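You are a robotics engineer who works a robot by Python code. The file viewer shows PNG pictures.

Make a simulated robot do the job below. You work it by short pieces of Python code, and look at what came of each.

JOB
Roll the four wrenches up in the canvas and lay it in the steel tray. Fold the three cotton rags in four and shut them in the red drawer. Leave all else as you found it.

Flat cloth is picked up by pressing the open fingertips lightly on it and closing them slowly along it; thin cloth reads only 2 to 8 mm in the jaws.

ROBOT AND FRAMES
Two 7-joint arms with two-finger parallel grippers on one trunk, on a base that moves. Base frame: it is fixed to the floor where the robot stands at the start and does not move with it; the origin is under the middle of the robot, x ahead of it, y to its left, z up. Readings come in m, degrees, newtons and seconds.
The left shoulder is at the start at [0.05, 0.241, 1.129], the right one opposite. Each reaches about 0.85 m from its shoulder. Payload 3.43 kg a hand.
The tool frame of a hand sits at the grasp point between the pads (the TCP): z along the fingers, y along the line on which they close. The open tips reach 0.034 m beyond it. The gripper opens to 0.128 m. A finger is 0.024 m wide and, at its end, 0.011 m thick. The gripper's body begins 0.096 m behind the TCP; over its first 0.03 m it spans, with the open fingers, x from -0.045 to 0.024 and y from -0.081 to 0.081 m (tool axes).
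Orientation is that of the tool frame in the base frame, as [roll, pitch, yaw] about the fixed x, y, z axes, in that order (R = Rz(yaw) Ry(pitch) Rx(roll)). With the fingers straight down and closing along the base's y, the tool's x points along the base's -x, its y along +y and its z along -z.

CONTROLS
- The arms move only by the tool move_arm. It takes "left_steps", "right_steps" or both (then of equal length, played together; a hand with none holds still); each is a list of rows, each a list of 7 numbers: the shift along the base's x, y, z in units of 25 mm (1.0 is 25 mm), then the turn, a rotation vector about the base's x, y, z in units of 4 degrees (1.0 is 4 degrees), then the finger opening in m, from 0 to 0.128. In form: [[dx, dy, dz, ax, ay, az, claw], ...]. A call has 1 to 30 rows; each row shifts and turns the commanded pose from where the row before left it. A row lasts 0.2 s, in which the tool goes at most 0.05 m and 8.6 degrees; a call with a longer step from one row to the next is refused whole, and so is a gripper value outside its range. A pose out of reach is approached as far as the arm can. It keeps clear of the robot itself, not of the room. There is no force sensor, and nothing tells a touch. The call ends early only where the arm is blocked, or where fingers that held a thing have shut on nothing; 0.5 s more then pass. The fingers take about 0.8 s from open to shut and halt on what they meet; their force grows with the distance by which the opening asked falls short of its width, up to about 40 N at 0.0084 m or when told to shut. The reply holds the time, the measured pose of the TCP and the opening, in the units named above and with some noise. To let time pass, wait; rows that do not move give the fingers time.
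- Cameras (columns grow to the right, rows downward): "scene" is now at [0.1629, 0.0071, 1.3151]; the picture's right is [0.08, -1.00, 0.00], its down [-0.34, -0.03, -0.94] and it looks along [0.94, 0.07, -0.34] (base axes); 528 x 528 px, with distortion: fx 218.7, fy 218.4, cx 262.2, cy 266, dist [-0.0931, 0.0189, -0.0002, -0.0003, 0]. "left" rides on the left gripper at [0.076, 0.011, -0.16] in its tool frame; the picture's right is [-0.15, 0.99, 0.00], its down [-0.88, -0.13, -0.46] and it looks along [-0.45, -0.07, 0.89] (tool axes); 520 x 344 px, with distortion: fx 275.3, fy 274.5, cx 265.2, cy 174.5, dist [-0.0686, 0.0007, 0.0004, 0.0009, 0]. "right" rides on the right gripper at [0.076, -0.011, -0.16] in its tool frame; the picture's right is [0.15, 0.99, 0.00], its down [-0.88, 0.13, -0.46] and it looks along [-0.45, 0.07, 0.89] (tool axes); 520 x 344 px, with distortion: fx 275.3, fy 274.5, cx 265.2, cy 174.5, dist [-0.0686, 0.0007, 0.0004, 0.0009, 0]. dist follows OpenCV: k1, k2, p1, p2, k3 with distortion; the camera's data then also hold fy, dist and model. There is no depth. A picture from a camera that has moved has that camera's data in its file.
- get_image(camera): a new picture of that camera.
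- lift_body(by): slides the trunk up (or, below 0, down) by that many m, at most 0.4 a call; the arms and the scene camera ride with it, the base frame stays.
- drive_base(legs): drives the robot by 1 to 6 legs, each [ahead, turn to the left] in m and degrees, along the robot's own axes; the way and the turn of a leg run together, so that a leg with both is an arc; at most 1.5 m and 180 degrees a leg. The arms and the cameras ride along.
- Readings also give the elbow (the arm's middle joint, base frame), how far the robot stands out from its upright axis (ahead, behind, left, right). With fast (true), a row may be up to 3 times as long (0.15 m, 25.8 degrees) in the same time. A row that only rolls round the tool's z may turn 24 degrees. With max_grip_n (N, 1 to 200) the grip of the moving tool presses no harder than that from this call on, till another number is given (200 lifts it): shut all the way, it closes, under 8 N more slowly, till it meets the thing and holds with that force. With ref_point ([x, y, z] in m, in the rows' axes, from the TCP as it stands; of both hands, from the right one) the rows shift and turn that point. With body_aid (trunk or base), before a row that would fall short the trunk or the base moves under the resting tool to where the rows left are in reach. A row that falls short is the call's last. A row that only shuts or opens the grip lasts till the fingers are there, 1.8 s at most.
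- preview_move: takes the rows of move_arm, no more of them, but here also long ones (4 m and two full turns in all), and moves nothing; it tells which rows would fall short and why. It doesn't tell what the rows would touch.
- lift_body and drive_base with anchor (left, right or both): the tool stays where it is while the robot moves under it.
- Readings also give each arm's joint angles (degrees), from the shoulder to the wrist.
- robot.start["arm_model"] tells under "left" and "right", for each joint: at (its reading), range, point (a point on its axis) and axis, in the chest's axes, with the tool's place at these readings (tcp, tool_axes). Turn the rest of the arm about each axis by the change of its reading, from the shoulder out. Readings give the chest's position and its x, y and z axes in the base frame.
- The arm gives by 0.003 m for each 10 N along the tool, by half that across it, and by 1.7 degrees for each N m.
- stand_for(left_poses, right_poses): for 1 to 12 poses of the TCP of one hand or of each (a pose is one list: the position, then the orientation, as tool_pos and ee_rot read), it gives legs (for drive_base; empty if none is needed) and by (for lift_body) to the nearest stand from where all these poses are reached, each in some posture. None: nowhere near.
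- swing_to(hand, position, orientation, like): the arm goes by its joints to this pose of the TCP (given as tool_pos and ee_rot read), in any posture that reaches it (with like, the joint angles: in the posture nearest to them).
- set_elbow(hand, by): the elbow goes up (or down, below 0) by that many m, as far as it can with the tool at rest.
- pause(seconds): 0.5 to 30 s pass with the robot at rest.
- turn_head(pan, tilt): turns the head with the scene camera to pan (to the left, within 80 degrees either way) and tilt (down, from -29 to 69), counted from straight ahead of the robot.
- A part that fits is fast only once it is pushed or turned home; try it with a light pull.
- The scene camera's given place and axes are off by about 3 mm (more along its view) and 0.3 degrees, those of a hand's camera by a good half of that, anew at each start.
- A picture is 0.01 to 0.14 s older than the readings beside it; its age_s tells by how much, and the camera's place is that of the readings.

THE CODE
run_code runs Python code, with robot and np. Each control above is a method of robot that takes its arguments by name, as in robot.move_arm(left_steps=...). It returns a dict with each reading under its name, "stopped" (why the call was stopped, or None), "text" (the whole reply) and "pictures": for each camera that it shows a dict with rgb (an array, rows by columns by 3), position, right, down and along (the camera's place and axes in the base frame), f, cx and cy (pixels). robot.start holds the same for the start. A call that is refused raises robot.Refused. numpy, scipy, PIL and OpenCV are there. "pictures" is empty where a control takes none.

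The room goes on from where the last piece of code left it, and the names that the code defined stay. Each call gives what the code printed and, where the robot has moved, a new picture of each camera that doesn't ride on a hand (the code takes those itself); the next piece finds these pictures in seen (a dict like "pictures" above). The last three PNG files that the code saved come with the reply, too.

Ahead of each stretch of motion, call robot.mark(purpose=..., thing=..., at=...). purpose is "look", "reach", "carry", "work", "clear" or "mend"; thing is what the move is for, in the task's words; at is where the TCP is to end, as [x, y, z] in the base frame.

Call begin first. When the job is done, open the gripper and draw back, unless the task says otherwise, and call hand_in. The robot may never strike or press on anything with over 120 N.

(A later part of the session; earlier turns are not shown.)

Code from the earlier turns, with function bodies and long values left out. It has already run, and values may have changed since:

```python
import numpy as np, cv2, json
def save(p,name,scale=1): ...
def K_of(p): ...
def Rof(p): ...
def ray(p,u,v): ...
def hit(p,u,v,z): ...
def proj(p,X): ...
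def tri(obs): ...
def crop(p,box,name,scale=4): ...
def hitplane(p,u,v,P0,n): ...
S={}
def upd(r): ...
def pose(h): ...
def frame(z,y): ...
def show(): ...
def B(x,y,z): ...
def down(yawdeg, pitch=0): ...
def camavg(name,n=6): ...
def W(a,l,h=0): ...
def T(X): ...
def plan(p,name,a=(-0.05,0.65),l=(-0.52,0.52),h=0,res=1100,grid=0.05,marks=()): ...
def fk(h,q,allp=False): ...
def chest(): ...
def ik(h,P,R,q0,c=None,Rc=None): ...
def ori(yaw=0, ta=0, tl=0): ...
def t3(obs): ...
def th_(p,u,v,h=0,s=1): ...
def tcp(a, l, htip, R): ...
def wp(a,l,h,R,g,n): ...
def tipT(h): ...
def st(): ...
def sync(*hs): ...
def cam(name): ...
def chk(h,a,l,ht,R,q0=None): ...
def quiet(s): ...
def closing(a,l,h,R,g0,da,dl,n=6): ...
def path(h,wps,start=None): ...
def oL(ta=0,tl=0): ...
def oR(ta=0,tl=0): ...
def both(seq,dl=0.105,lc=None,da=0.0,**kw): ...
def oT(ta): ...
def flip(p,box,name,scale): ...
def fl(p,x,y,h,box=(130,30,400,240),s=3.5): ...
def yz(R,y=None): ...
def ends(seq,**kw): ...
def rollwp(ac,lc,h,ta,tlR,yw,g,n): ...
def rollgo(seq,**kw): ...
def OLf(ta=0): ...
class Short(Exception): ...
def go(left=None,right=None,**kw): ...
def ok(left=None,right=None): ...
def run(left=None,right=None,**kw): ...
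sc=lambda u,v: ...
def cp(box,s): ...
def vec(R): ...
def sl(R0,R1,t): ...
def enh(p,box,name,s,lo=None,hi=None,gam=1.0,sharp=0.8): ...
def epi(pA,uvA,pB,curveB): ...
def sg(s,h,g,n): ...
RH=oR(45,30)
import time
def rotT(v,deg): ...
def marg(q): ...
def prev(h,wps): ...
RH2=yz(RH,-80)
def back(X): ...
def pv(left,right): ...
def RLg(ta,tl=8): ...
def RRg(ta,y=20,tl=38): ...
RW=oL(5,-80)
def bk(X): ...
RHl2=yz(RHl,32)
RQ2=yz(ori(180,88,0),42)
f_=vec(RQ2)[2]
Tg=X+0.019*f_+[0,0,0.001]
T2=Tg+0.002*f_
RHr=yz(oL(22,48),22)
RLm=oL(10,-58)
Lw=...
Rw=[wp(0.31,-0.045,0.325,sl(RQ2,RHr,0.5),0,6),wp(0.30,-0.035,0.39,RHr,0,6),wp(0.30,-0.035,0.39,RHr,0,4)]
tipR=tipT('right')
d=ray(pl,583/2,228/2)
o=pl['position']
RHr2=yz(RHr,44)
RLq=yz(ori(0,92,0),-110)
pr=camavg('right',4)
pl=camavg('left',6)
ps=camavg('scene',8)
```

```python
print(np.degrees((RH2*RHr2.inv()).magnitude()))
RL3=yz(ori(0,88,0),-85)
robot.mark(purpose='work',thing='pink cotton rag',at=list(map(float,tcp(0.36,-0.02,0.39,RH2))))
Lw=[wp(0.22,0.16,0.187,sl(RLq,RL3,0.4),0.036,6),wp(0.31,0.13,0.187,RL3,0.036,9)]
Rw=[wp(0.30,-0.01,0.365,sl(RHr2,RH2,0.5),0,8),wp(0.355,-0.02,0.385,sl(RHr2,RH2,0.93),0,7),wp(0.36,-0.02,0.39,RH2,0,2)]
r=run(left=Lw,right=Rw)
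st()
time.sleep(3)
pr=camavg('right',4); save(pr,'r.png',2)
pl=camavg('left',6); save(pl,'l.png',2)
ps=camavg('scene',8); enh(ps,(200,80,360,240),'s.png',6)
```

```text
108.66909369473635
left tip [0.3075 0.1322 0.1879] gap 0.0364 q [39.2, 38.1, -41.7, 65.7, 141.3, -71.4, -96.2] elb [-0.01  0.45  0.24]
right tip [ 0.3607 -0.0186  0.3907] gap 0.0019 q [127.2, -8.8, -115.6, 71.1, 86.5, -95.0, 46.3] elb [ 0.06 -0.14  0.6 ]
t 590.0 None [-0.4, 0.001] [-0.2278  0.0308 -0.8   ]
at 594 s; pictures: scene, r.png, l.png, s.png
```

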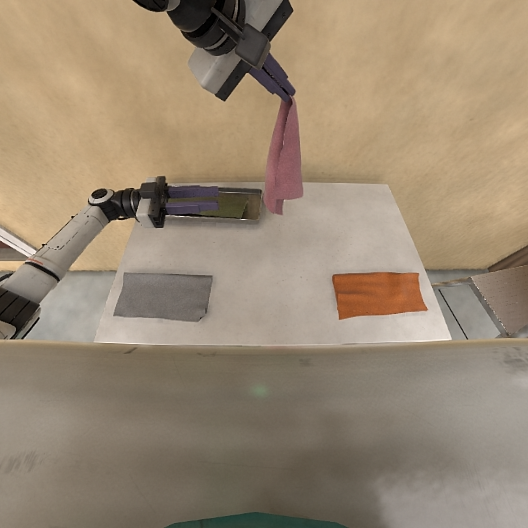

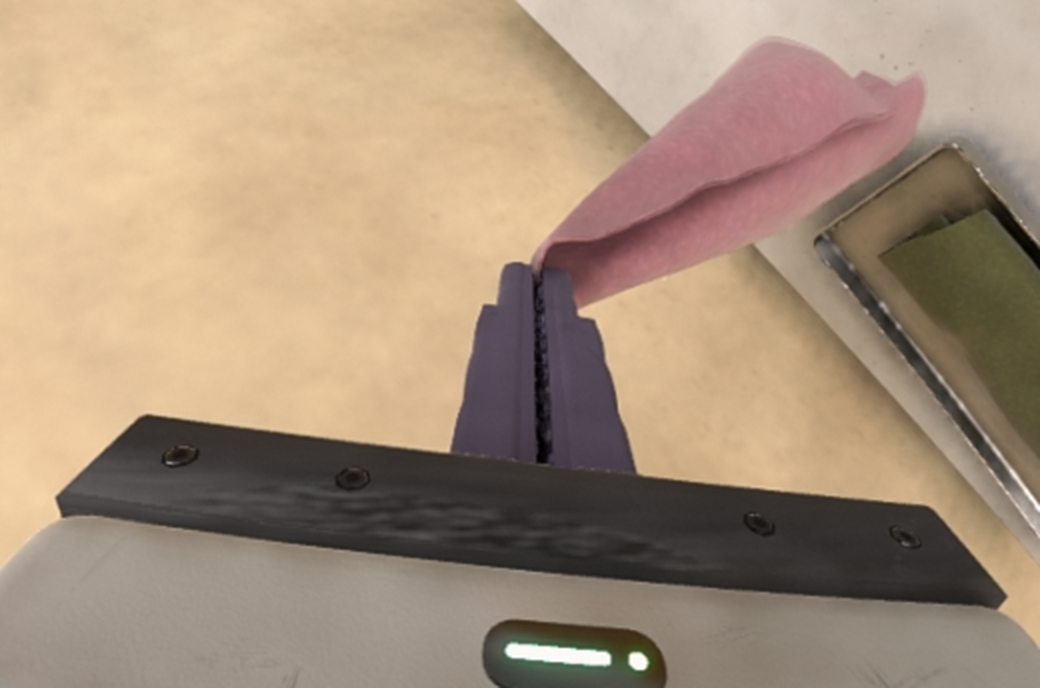

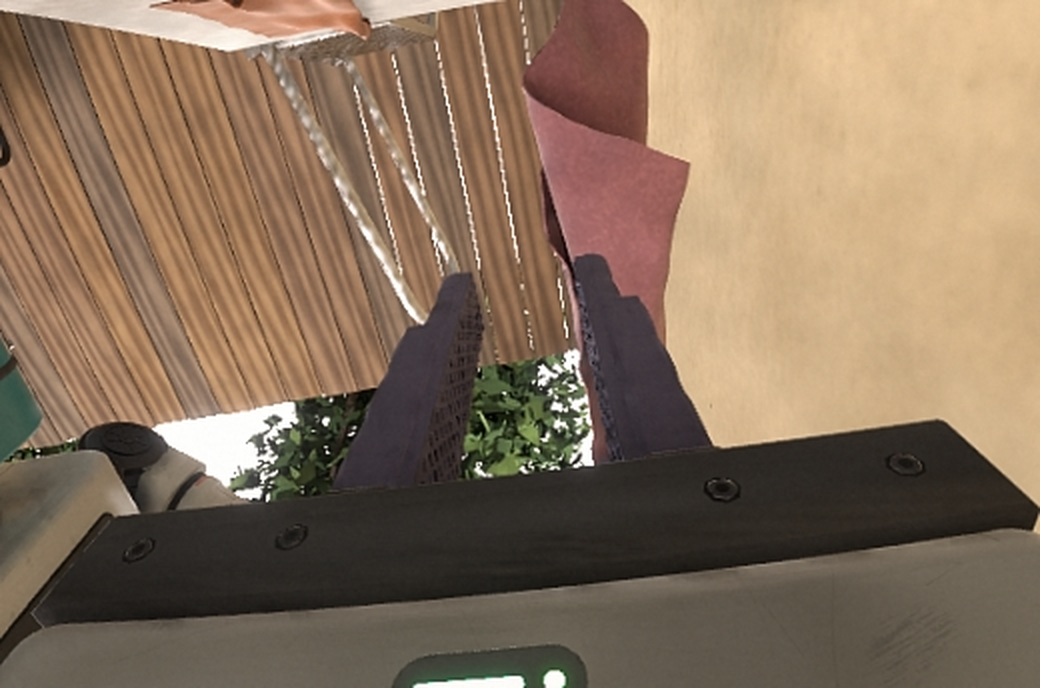

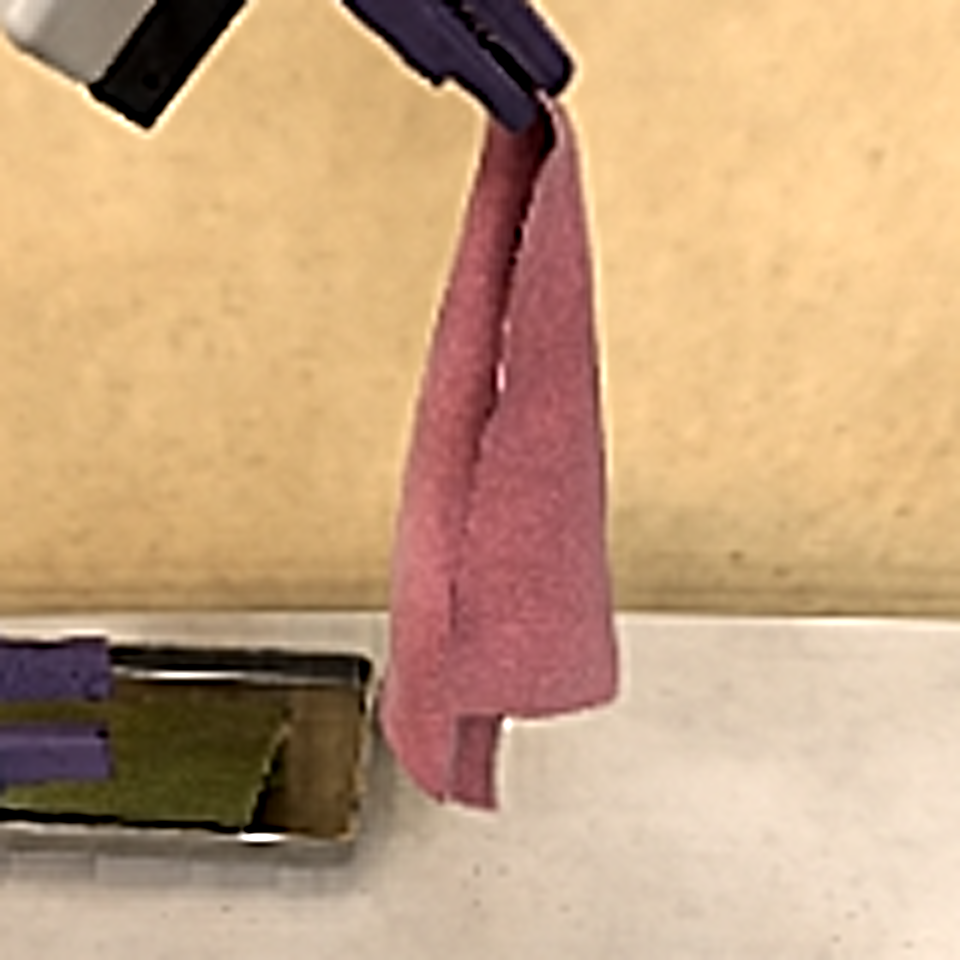

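```python
pl=camavg('left',12); pr=camavg('right',12); ps=camavg('scene',16)
enh(pl,(245,20,355,170),'l.png',7); enh(pr,(350,10,480,120),'r.png',8,sharp=1.5); enh(ps,(255,150,315,225),'s.png',13)
```

```text
at 594 s; pictures: l.png, r.png, s.png
```

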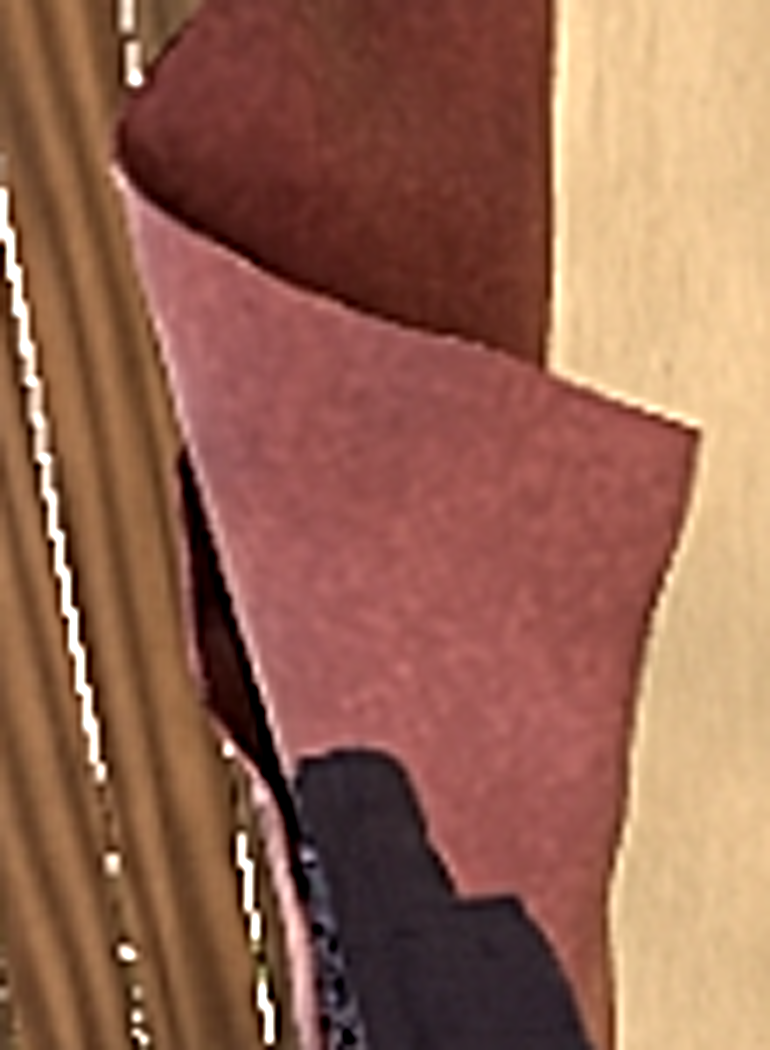

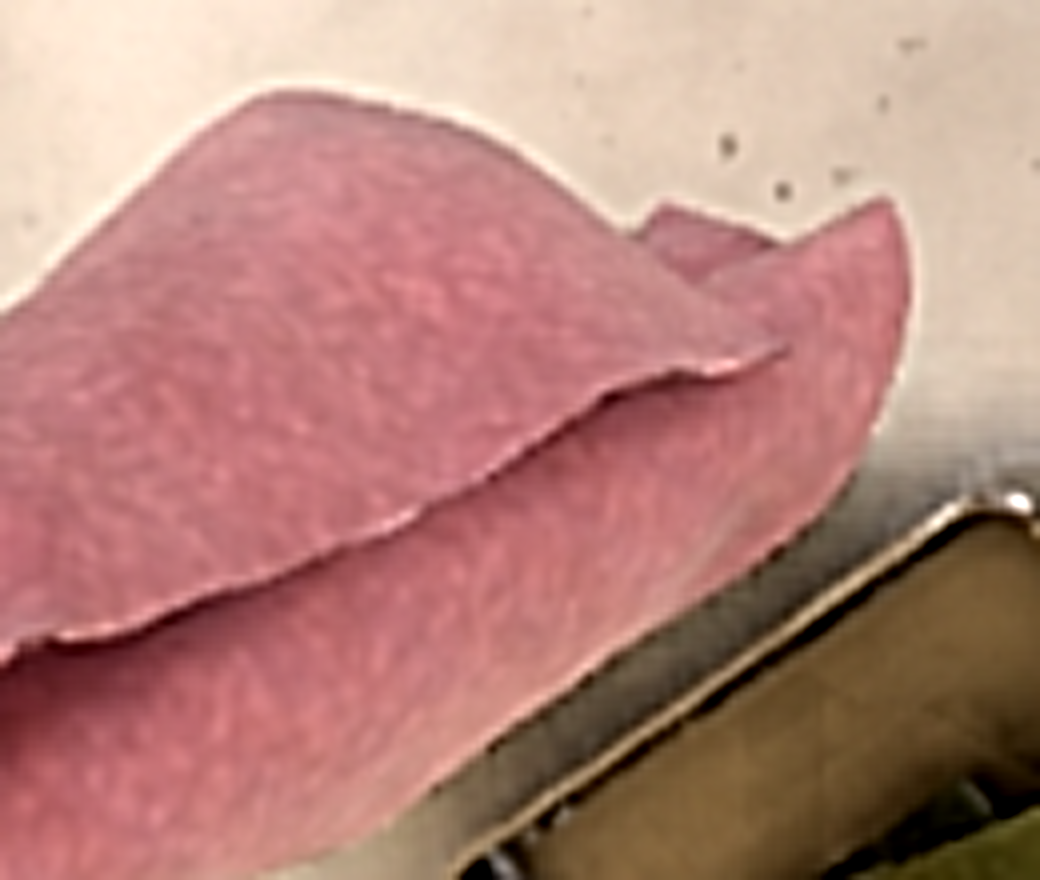

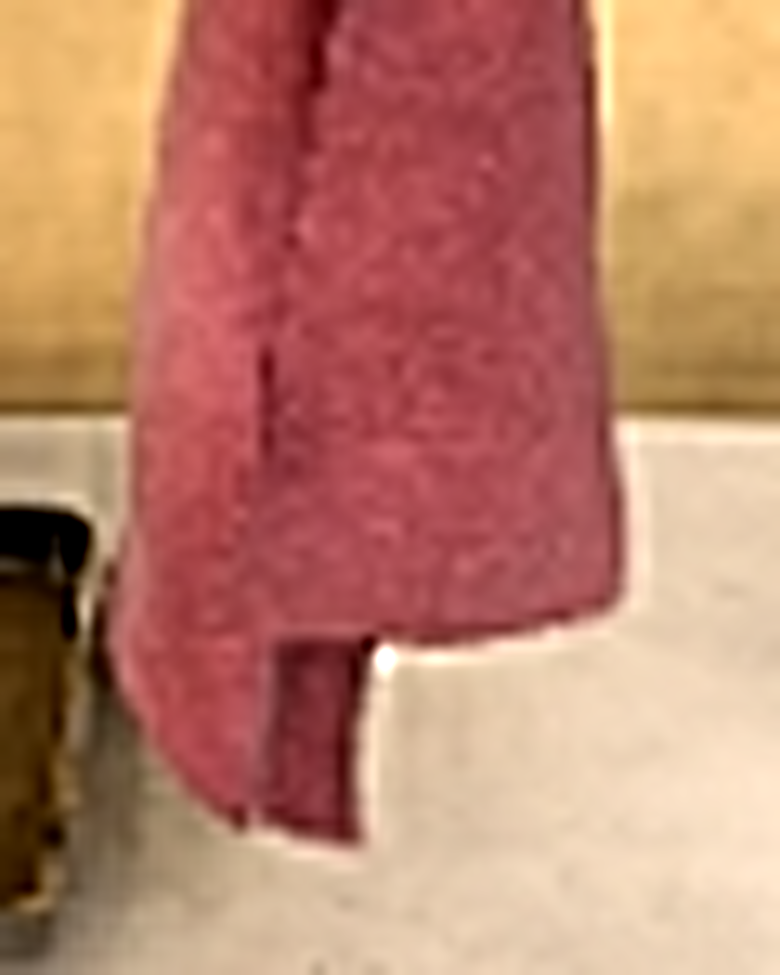

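```python
cL=cp((245,20),7); cS=cp((255,150),13)
Cd,e=t3([(pl,*cL(700,432)),(ps,*cS(108,590))]); tipR=tipT('right'); print(Cd,e,np.linalg.norm(Cd-tipR))
P=np.array([0.29,-0.05,0.39]); Cp=P+rotT(Cd-tipR,80); print(Cp)
RL3=yz(ori(0,90,0),-88)
robot.mark(purpose='reach',thing='second corner of the pink cotton rag',at=list(map(float,tcp(*Cp,RL3))))
r=run(left=[wp(Cp[0]+0.02,0.11,Cp[2]+0.022,RL3,0.036,8),wp(Cp[0],Cp[1]+0.06,Cp[2]+0.012,RL3,0.036,6)],right=[wp(0.296,-0.047,0.39,yz(RH,-6),0,11),wp(*P,RH,0,3)])
st()
time.sleep(3)
pl=camavg('left',6); save(pl,'l.png',2)
ps=camavg('scene',8); enh(ps,(180,90,350,270),'s.png',5.5)
```

```text
[0.3891 0.0347 0.1488] [0.0202 0.0202] 0.249365954558978
[ 0.24246397 -0.01278467  0.14805223]
left tip [0.2402 0.0485 0.1602] gap 0.0364 q [29.5, 35.6, -43.9, 79.9, 139.6, -60.6, -98.3] elb [-0.04  0.44  0.21]
right tip [ 0.2907 -0.0492  0.3908] gap 0.0019 q [132.5, 52.3, -113.7, 121.2, 88.6, -40.7, -26.3] elb [-0.03 -0.44  0.56]
t 597.4 None [-0.4, 0.001] [-0.2278  0.0308 -0.8   ]
at 600 s; pictures: scene, l.png, s.png
```

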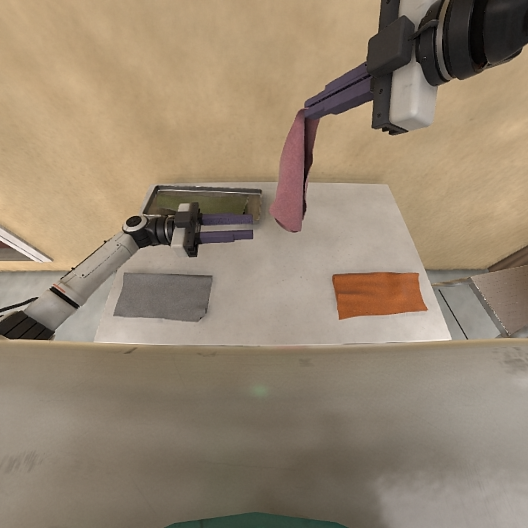

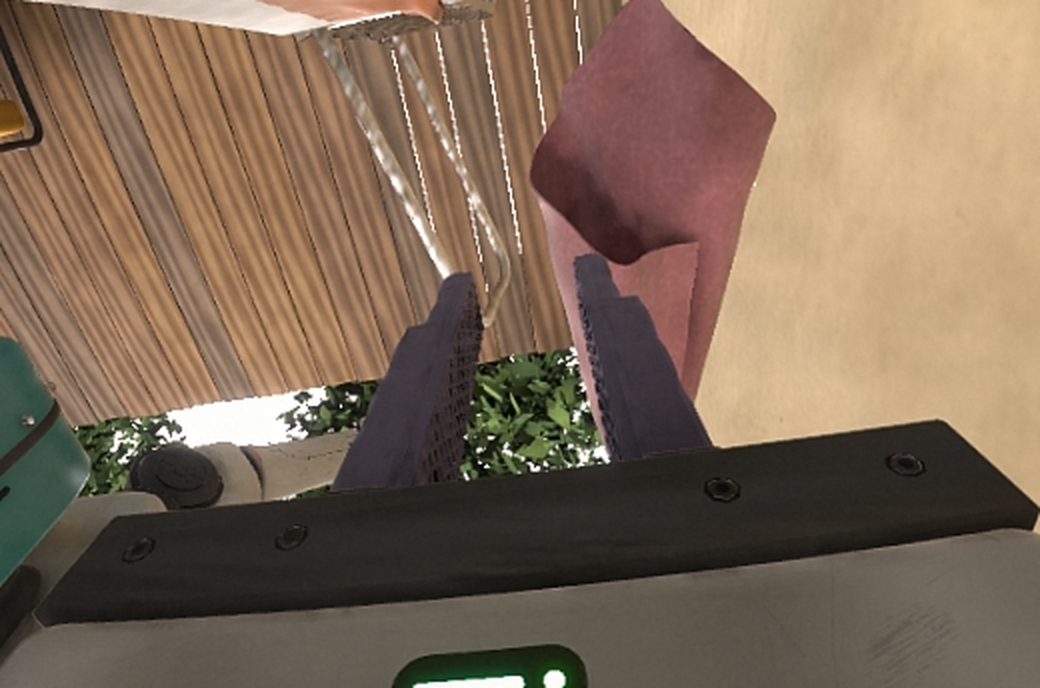

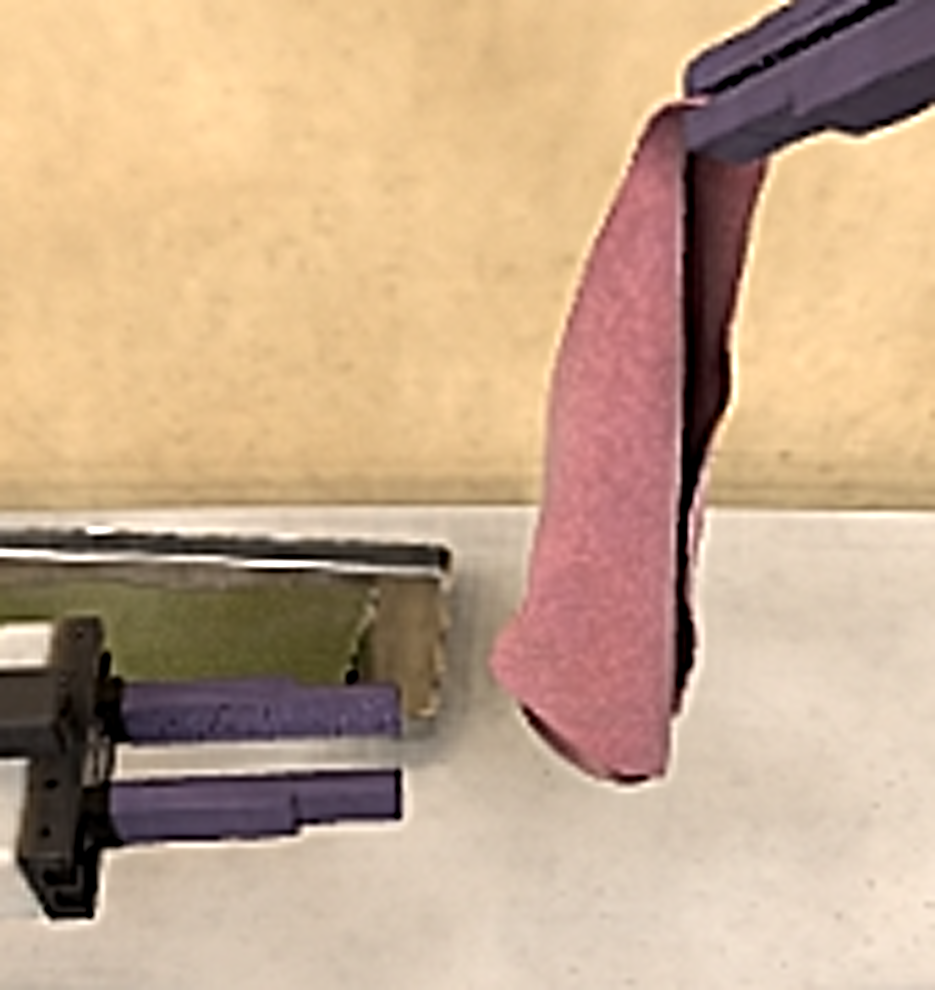

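```python
c6=cp((200,80),6); c13=cp((255,150),13); c8=cp((350,10),8)
eR=[(x/2,y/2) for x,y in ((545,243),(590,240),(650,218))]+[c8(*x) for x in ((0,665),(40,642),(100,640),(260,585),(410,520),(610,398),(670,373),(720,372),(785,348))]
tip594=np.array([0.3607,-0.0186,0.3907]); tipR=tipT('right')
EDG=[]
for uv in [c6(*x) for x in ((525,200),(510,270),(502,380))]+[c13(*x) for x in ((335,20),(315,150),(290,250),(265,380),(255,470),(235,540),(215,632))]:
    X,e=epi(ps,uv,pr,eR); Y=tipR+rotT(X-tip594,80); EDG.append(X)
    print(X,round(e,4),'now in scene crop',((np.array(proj(ps,W(*Y)))-[180,90]+.5)*5.5).round())
```

```text
[ 0.3307 -0.0148  0.3697] 0.0001 now in scene crop [[809. 208.]]
[ 0.332  -0.0121  0.3481] 0.0001 now in scene crop [[789. 279.]]
[ 0.3298 -0.0122  0.3128] 0.0 now in scene crop [[773. 378.]]
[ 0.3287 -0.0073  0.2956] 0.0001 now in scene crop [[765. 431.]]
[ 0.3343 -0.0061  0.2686] 0.0 now in scene crop [[734. 494.]]
[ 0.3278 -0.0024  0.2538] 0.0 now in scene crop [[744. 535.]]
[0.3139 0.0015 0.2378] 0.0 now in scene crop [[771. 579.]]
[0.3186 0.002  0.2145] 0.0 now in scene crop [[747. 623.]]
[0.3214 0.0048 0.1961] 0.0 now in scene crop [[731. 660.]]
[0.3303 0.0057 0.1656] 0.0016 now in scene crop [[697. 709.]]
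at 600 s; pictures: none, as the robot has not moved
```

```python
pr=camavg('right',12); save(pr,'r0.png',2); enh(pr,(330,10,480,135),'r.png',7,sharp=1.5)
ps=camavg('scene',16); enh(ps,(260,105,330,240),'s.png',7.5,sharp=1.2)
```

```text
at 600 s; pictures: r0.png, r.png, s.png
```

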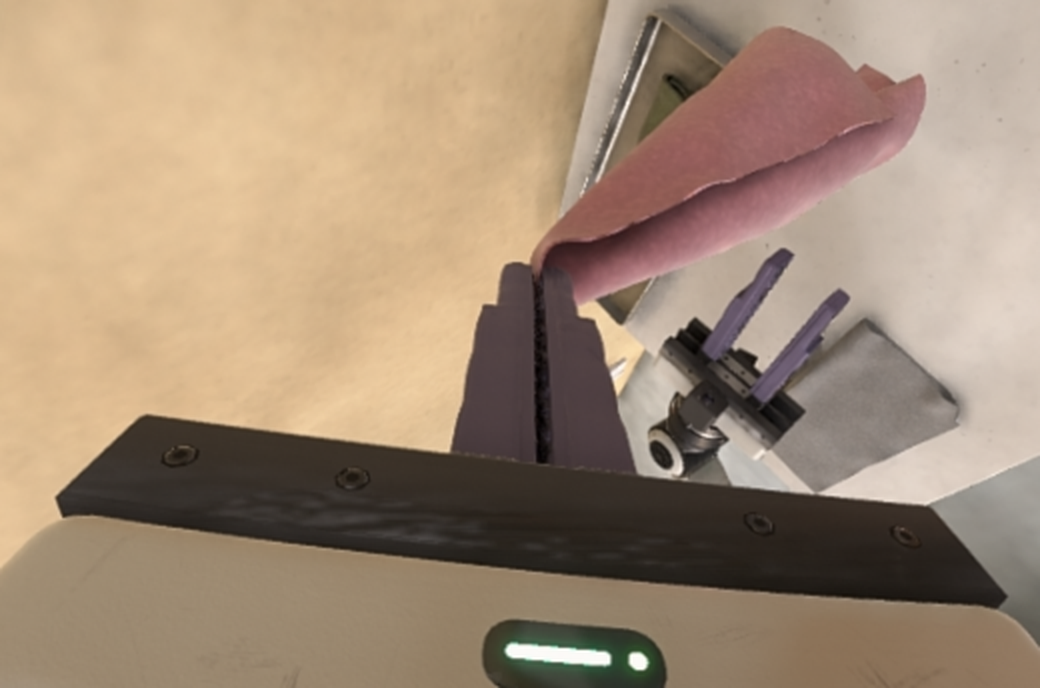

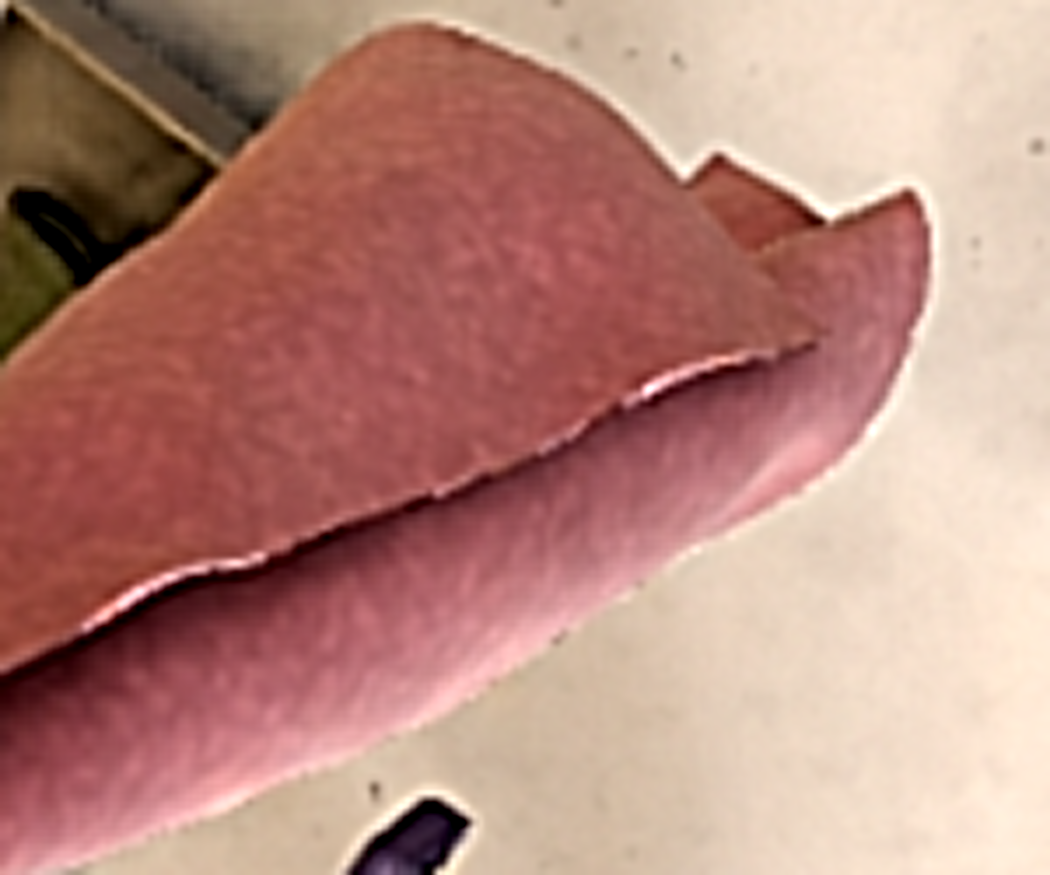

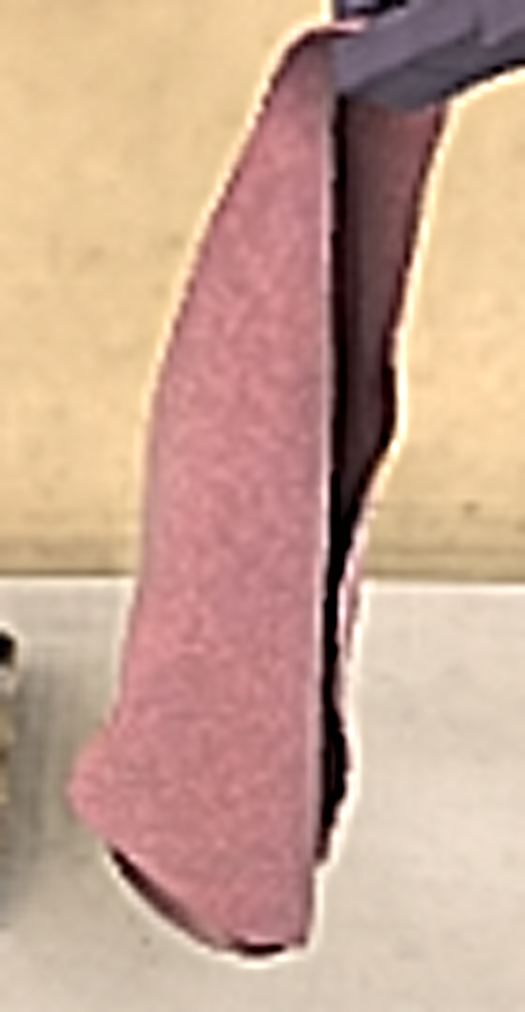

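```python
c7=cp((330,10),7); c75=cp((260,105),7.5)
eR=[(x/2,y/2) for x,y in ((545,243),(590,240),(630,226))]+[c7(*x) for x in ((0,672),(90,622),(170,578),(250,560),(340,525),(440,492),(550,450),(640,395),(720,360),(825,332))]
EDG=[]
for uv in ((442,115),(420,220),(398,340),(398,420),(370,490),(345,580),(338,680),(348,770),(335,835),(318,865)):
    X,e=epi(ps,c75(*uv),pr,eR); EDG.append(X)
    d=ray(ps,*c75(*uv)); dist=np.linalg.norm(W(*X)-ps['position']); lx=np.interp(uv[1],[100,500,700,865],[333,330,322,312])
    d2=ray(ps,*c75(lx,uv[1])); print(X,round(e,4),'rel',(X-tipR).round(3),'gap',round(np.linalg.norm(d/np.linalg.norm(d)-d2/np.linalg.norm(d2))*dist,4))
print(T(ps['position']))
```

```text
[ 0.2952 -0.0655  0.3749] 0.0002 rel [ 0.004 -0.016 -0.016] gap 0.0245
[ 0.289  -0.0636  0.3538] 0.0001 rel [-0.002 -0.014 -0.037] gap 0.0204
[ 0.2864 -0.0633  0.3251] 0.0 rel [-0.004 -0.014 -0.066] gap 0.0163
[ 0.284  -0.0668  0.3044] 0.0 rel [-0.007 -0.018 -0.086] gap 0.0171
[ 0.2826 -0.0629  0.2843] 0.0 rel [-0.008 -0.014 -0.106] gap 0.0105
[ 0.2801 -0.0604  0.2569] 0.0 rel [-0.011 -0.011 -0.134] gap 0.005
[ 0.2736 -0.0625  0.2266] 0.0001 rel [-0.017 -0.013 -0.164] gap 0.0044
[ 0.2679 -0.0699  0.1961] 0.0001 rel [-0.023 -0.021 -0.195] gap 0.0091
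[ 0.2638 -0.0696  0.1716] 0.0 rel [-0.027 -0.02  -0.219] gap 0.0066
[ 0.2636 -0.0664  0.1576] 0.0002 rel [-0.027 -0.017 -0.233] gap 0.0019
[-0.09561045  0.03062749  0.5573    ]
at 600 s; pictures: none, as the robot has not moved
```

```python
RL3=yz(ori(0,90,0),-85); P=np.array([0.36,-0.02,0.39])
robot.mark(purpose='reach',thing='second corner of the pink cotton rag',at=list(map(float,tcp(0.325,-0.015,0.175,RL3))))
r=run(left=[wp(0.29,0.085,0.26,RL3,0.03,8),wp(0.322,0.045,0.305,RL3,0.03,6)],right=[wp(0.355,-0.022,0.39,yz(RH,-74),0,11),wp(*P,RH2,0,3)])
st()
time.sleep(3)
pl=camavg('left',8); save(pl,'l.png',2); enh(pl,(225,20,345,230),'l2.png',5)
ps=camavg('scene',8); enh(ps,(200,80,360,240),'s.png',6)
```

```text
left tip [0.3194 0.0467 0.3055] gap 0.0304 q [48.3, 35.1, -43.8, 79.7, 137.1, -57.8, -78.3] elb [0.02 0.44 0.27]
right tip [ 0.3603 -0.0191  0.3906] gap 0.0019 q [127.6, -9.2, -116.3, 71.1, 87.1, -94.7, 46.4] elb [ 0.06 -0.14  0.61]
t 603.3 None [-0.4, 0.001] [-0.2278  0.0308 -0.8   ]
at 604 s; pictures: scene, l.png, l2.png, s.png
```

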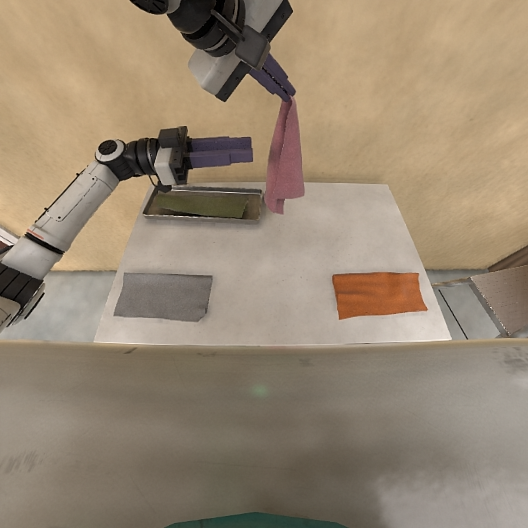

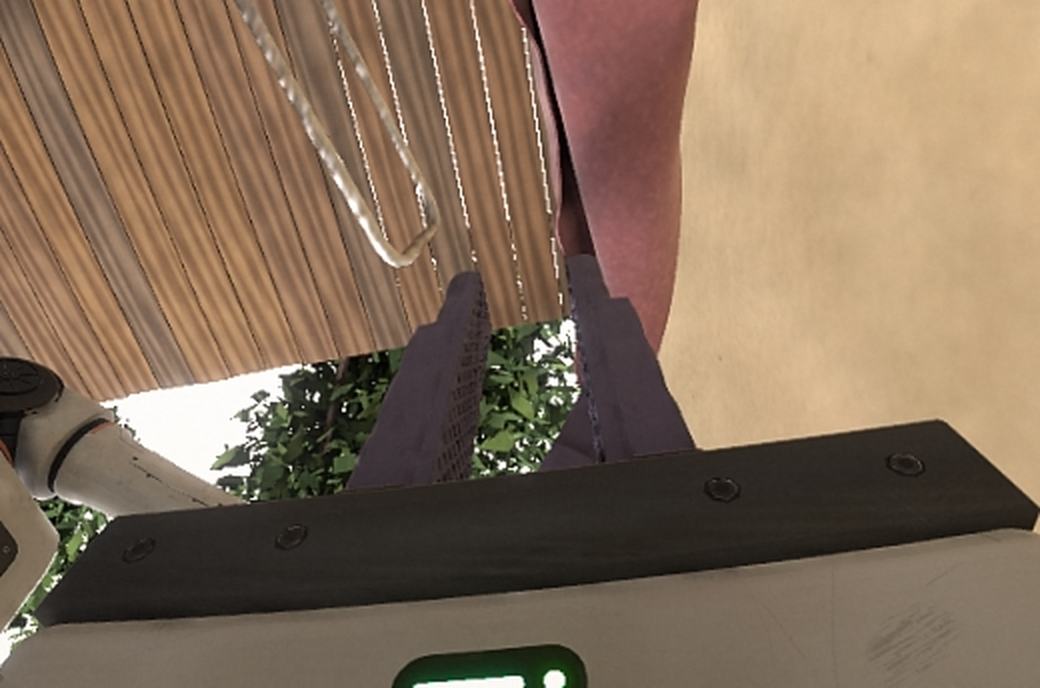

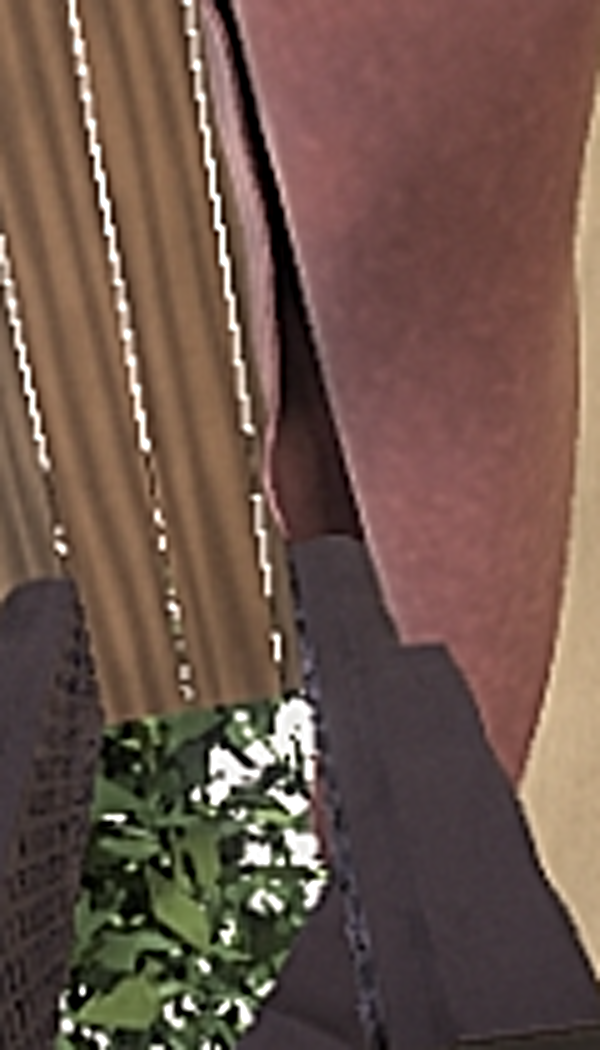

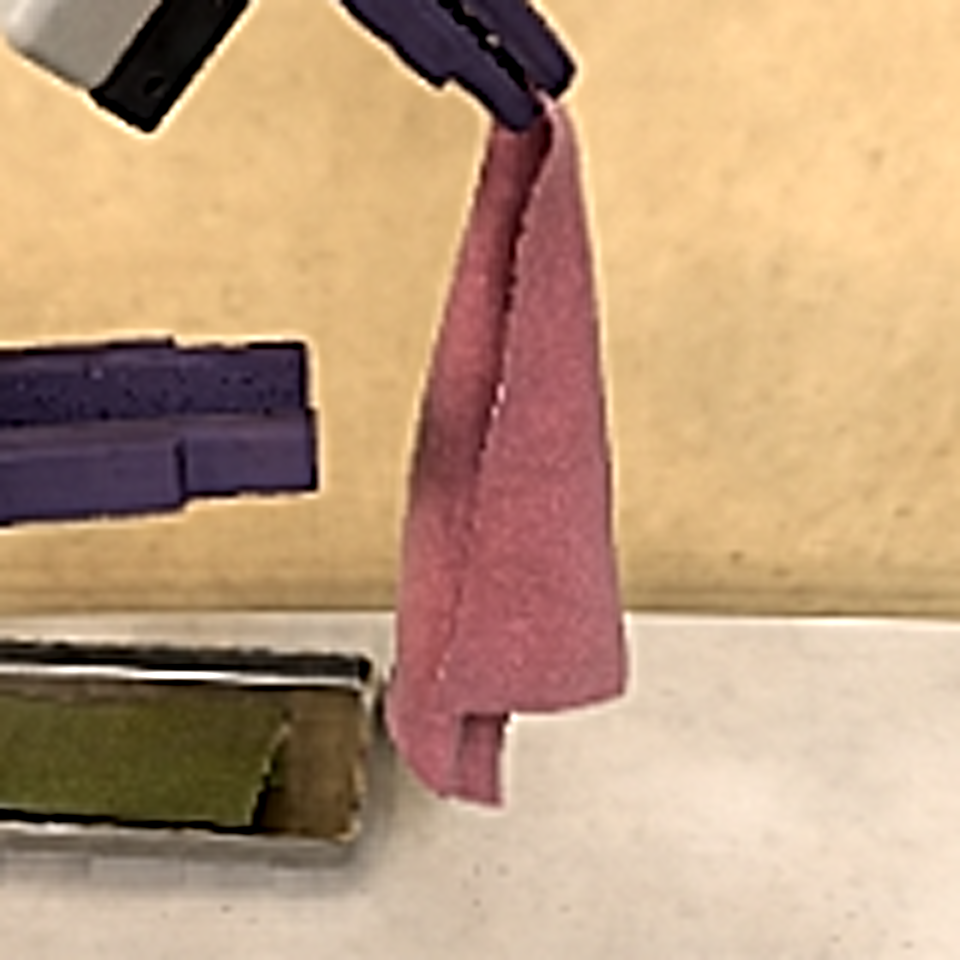

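```python
c5=cp((225,20),5)
eL=[(256,0),(262,12)]+[c5(*x) for x in ((205,10),(235,90),(262,200),(278,280),(279,400),(270,470),(285,535),(305,700),(315,800))]
for uv in ((512,270),(505,335),(498,400),(485,450),(468,520),(457,600),(443,670)):
    X,e=epi(ps,c6(*uv),pl,eL); print(uv,X,round(e,4))
lL=[c5(*x) for x in ((230,0),(290,240),(345,440),(365,540),(400,640))]
for uv in ((468,270),(448,380),(435,480)):
    X,e=epi(ps,c6(*uv),pl,lL); print('lobe',uv,X,round(e,4))
Pn,Rn=pose('left')
print('tip in scene',[((np.array(proj(ps,Pn+Rn.apply([0,s*0.015,0.034])))-[200,80]+.5)*6).round() for s in (-1,1)])
for h in (0.15,0.16,0.17,0.18): print(th_(ps,*c6(438,712),h))
```

```text
(512, 270) [ 0.3396 -0.0136  0.3445] 0.0002
(505, 335) [ 0.3395 -0.013   0.3233] 0.0001
(498, 400) [ 0.3386 -0.0123  0.3006] 0.0001
(485, 450) [ 0.3417 -0.0093  0.2799] 0.0002
(468, 520) [ 0.3421 -0.0049  0.2505] 0.0001
(457, 600) [ 0.3362 -0.0021  0.2184] 0.0
(443, 670) [0.3269 0.0026 0.1995] 0.0064
lobe (468, 270) [ 0.3585 -0.0016  0.3335] 0.0017
lobe (448, 380) [0.3511 0.0046 0.3008] 0.0001
lobe (435, 480) [0.3458 0.0079 0.2644] 0.0003
tip in scene [array([[329., 444.]]), array([[322., 394.]])]
[0.3468 0.0024 0.15  ]
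[0.3359 0.0031 0.16  ]
[0.3251 0.0038 0.17  ]
[0.3142 0.0045 0.18  ]
at 604 s; pictures: none, as the robot has not moved
```

```python
r=run(left=[wp(0.327,0.012,0.321,RL3,0.03,3),wp(0.329,-0.018,0.321,RL3,0.03,3),wp(0.331,-0.038,0.318,RL3,0.03,2)])
st()
pl=camavg('left',4); enh(pl,(205,0,365,200),'l2.png',5)
ps=camavg('scene',6); enh(ps,(200,80,360,240),'s.png',6)
```

```text
left tip [ 0.3288 -0.0358  0.3179] gap 0.0304 q [53.2, 25.9, -48.9, 78.0, 132.0, -49.9, -74.2] elb [0.05 0.39 0.27]
right tip [ 0.3605 -0.019   0.3908] gap 0.0019 q [127.7, -9.2, -116.2, 71.0, 87.1, -94.7, 46.2] elb [ 0.06 -0.14  0.61]
t 606.5 None [-0.4, 0.001] [-0.2278  0.0308 -0.8   ]
at 609 s; pictures: scene, l2.png, s.png
```

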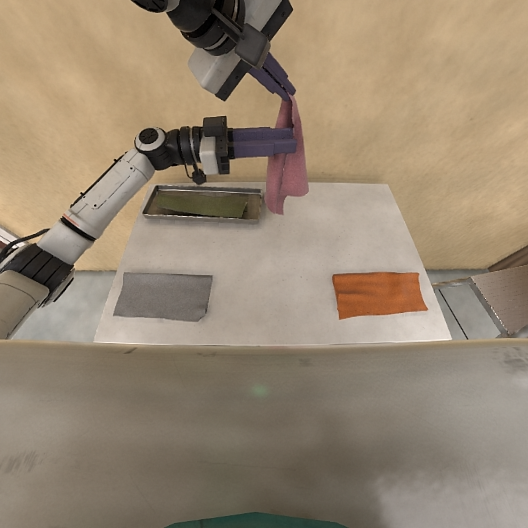

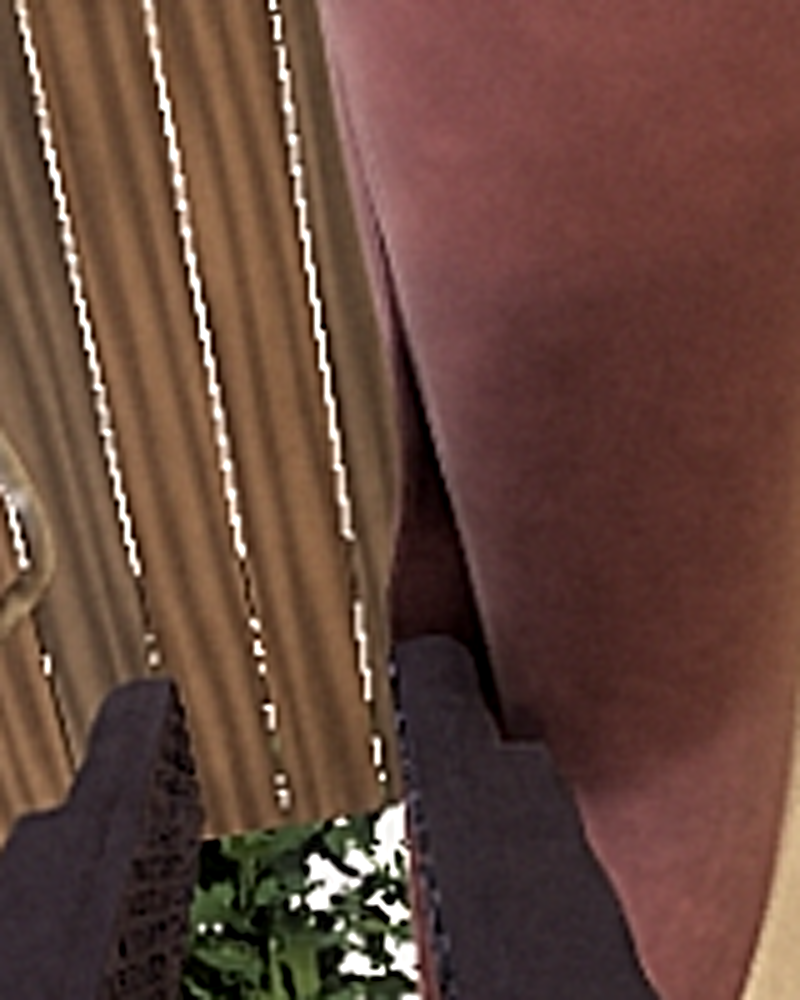

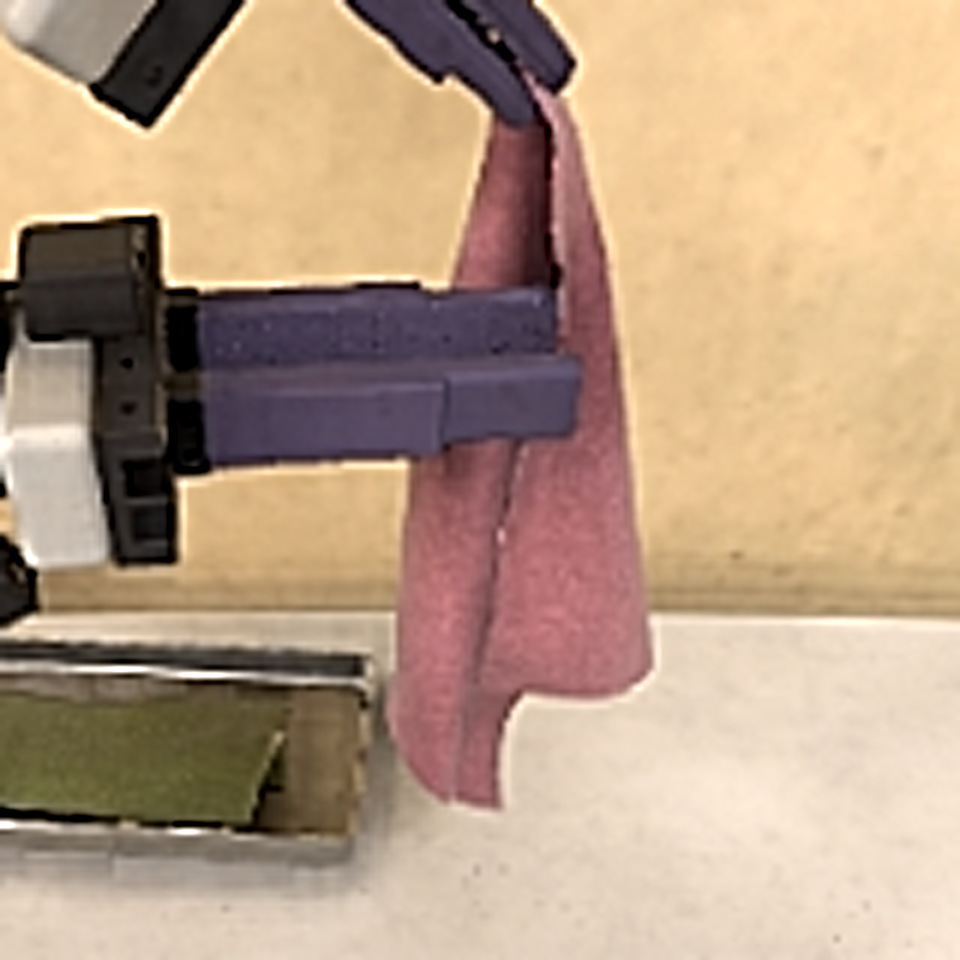

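```python
RL4=yz(ori(0,90,0),-72)
robot.mark(purpose='mend',thing='edge of the pink cotton rag',at=list(map(float,tcp(0.338,-0.036,0.318,RL4))))
r=run(left=[wp(0.333,-0.018,0.320,RL4,0.03,3),wp(0.3365,-0.020,0.320,RL4,0.03,1),wp(0.3405,-0.038,0.318,RL4,0.03,3)])
st()
pl=camavg('left',4); enh(pl,(205,0,365,200),'l2.png',5)
ps=camavg('scene',6); enh(ps,(200,80,360,240),'s.png',6)
```

```text
left tip [ 0.3383 -0.0355  0.3176] gap 0.0304 q [51.4, 32.3, -54.6, 92.2, 124.4, -27.8, -64.1] elb [0.04 0.42 0.27]
right tip [ 0.3605 -0.0192  0.3908] gap 0.0019 q [127.6, -9.2, -116.3, 71.1, 87.1, -94.7, 46.3] elb [ 0.06 -0.14  0.61]
t 610.8 None [-0.4, 0.001] [-0.2278  0.0308 -0.8   ]
at 613 s; pictures: scene, l2.png, s.png
```

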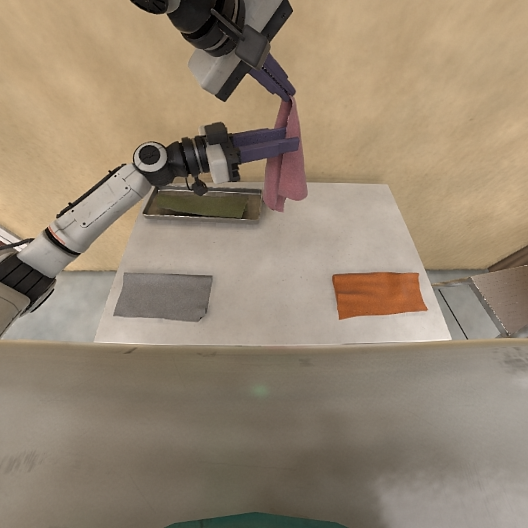

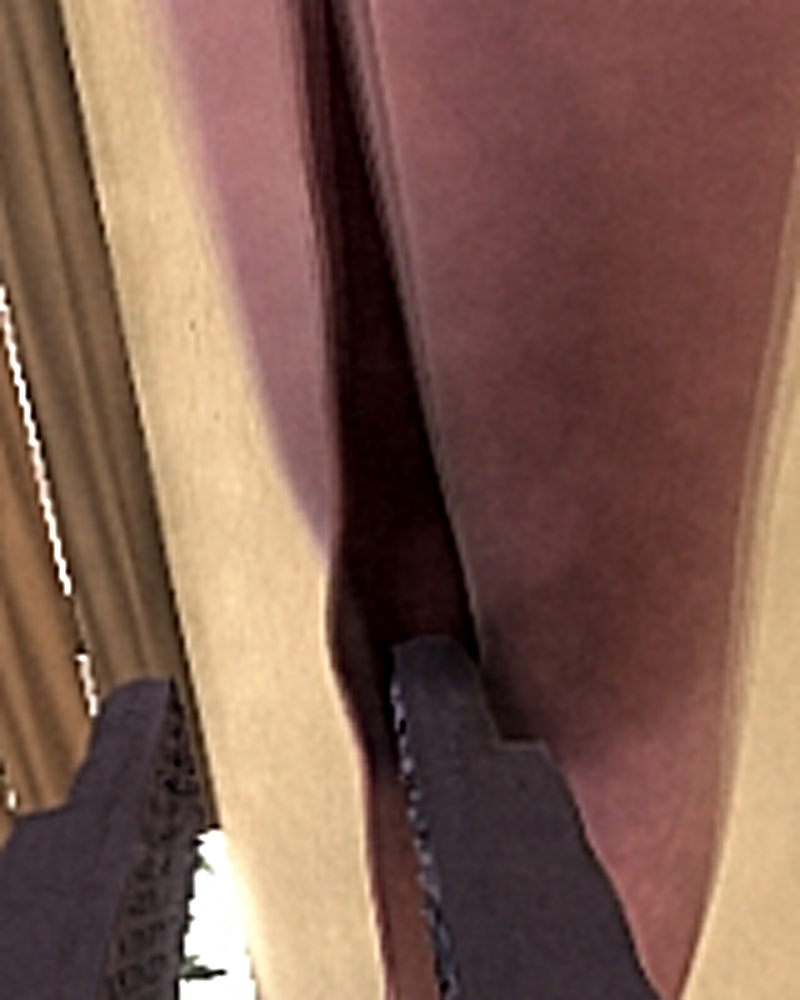

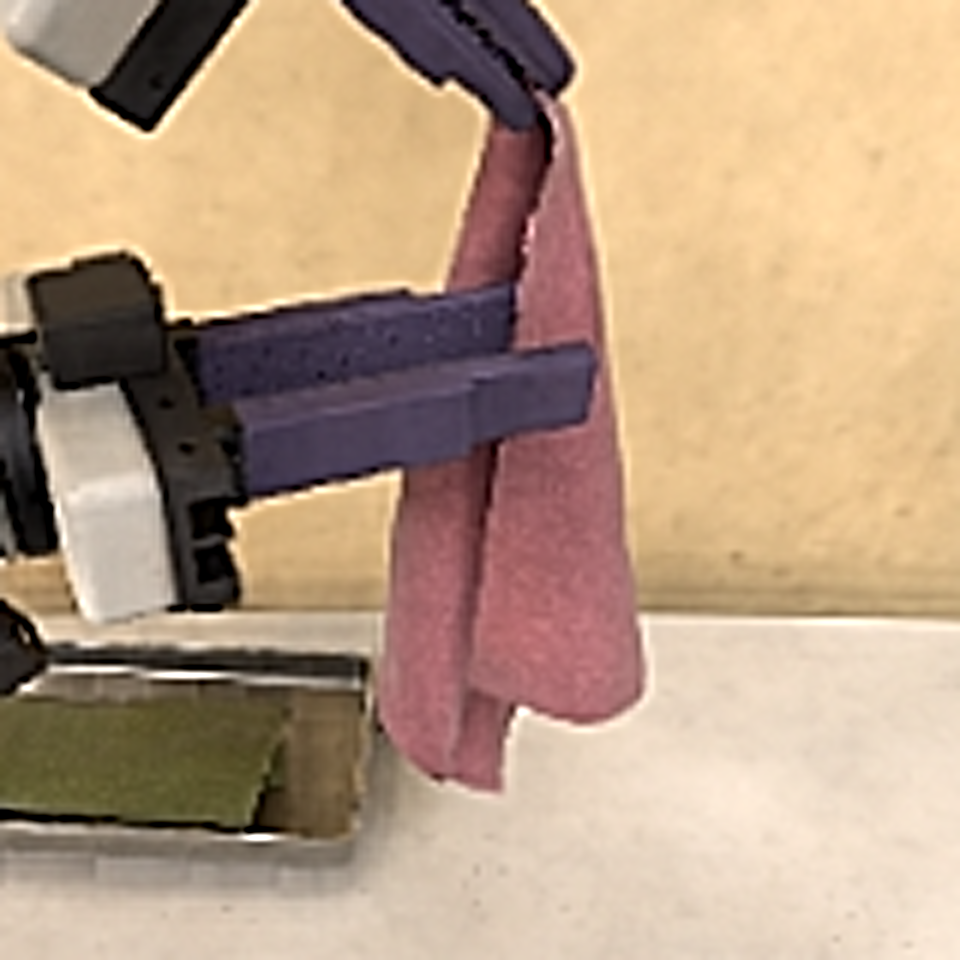

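```python
RL5=yz(ori(0,90,0),-80)
robot.mark(purpose='reach',thing='second corner of the pink cotton rag',at=list(map(float,tcp(0.332,-0.038,0.185,RL5))))
r=run(left=[wp(0.339,-0.040,0.26,sl(RL4,RL5,0.4),0.034,4),wp(0.333,-0.038,0.185,RL5,0.034,5)])
st()
time.sleep(1)
pl=camavg('left',4); save(pl,'l.png',2)
ps=camavg('scene',6); enh(ps,(230,140,330,240),'s.png',9)
pr=camavg('right',4); enh(pr,(330,10,480,135),'r.png',7)
```

```text
left tip [ 0.3305 -0.0364  0.1852] gap 0.0343 q [39.1, 20.7, -45.6, 69.3, 131.2, -49.3, -92.3] elb [0.02 0.37 0.21]
right tip [ 0.3605 -0.0191  0.3908] gap 0.0019 q [127.6, -9.1, -116.3, 71.1, 87.1, -94.7, 46.3] elb [ 0.06 -0.14  0.61]
t 615.5 None [-0.4, 0.001] [-0.2278  0.0308 -0.8   ]
at 617 s; pictures: scene, l.png, s.png, r.png
```

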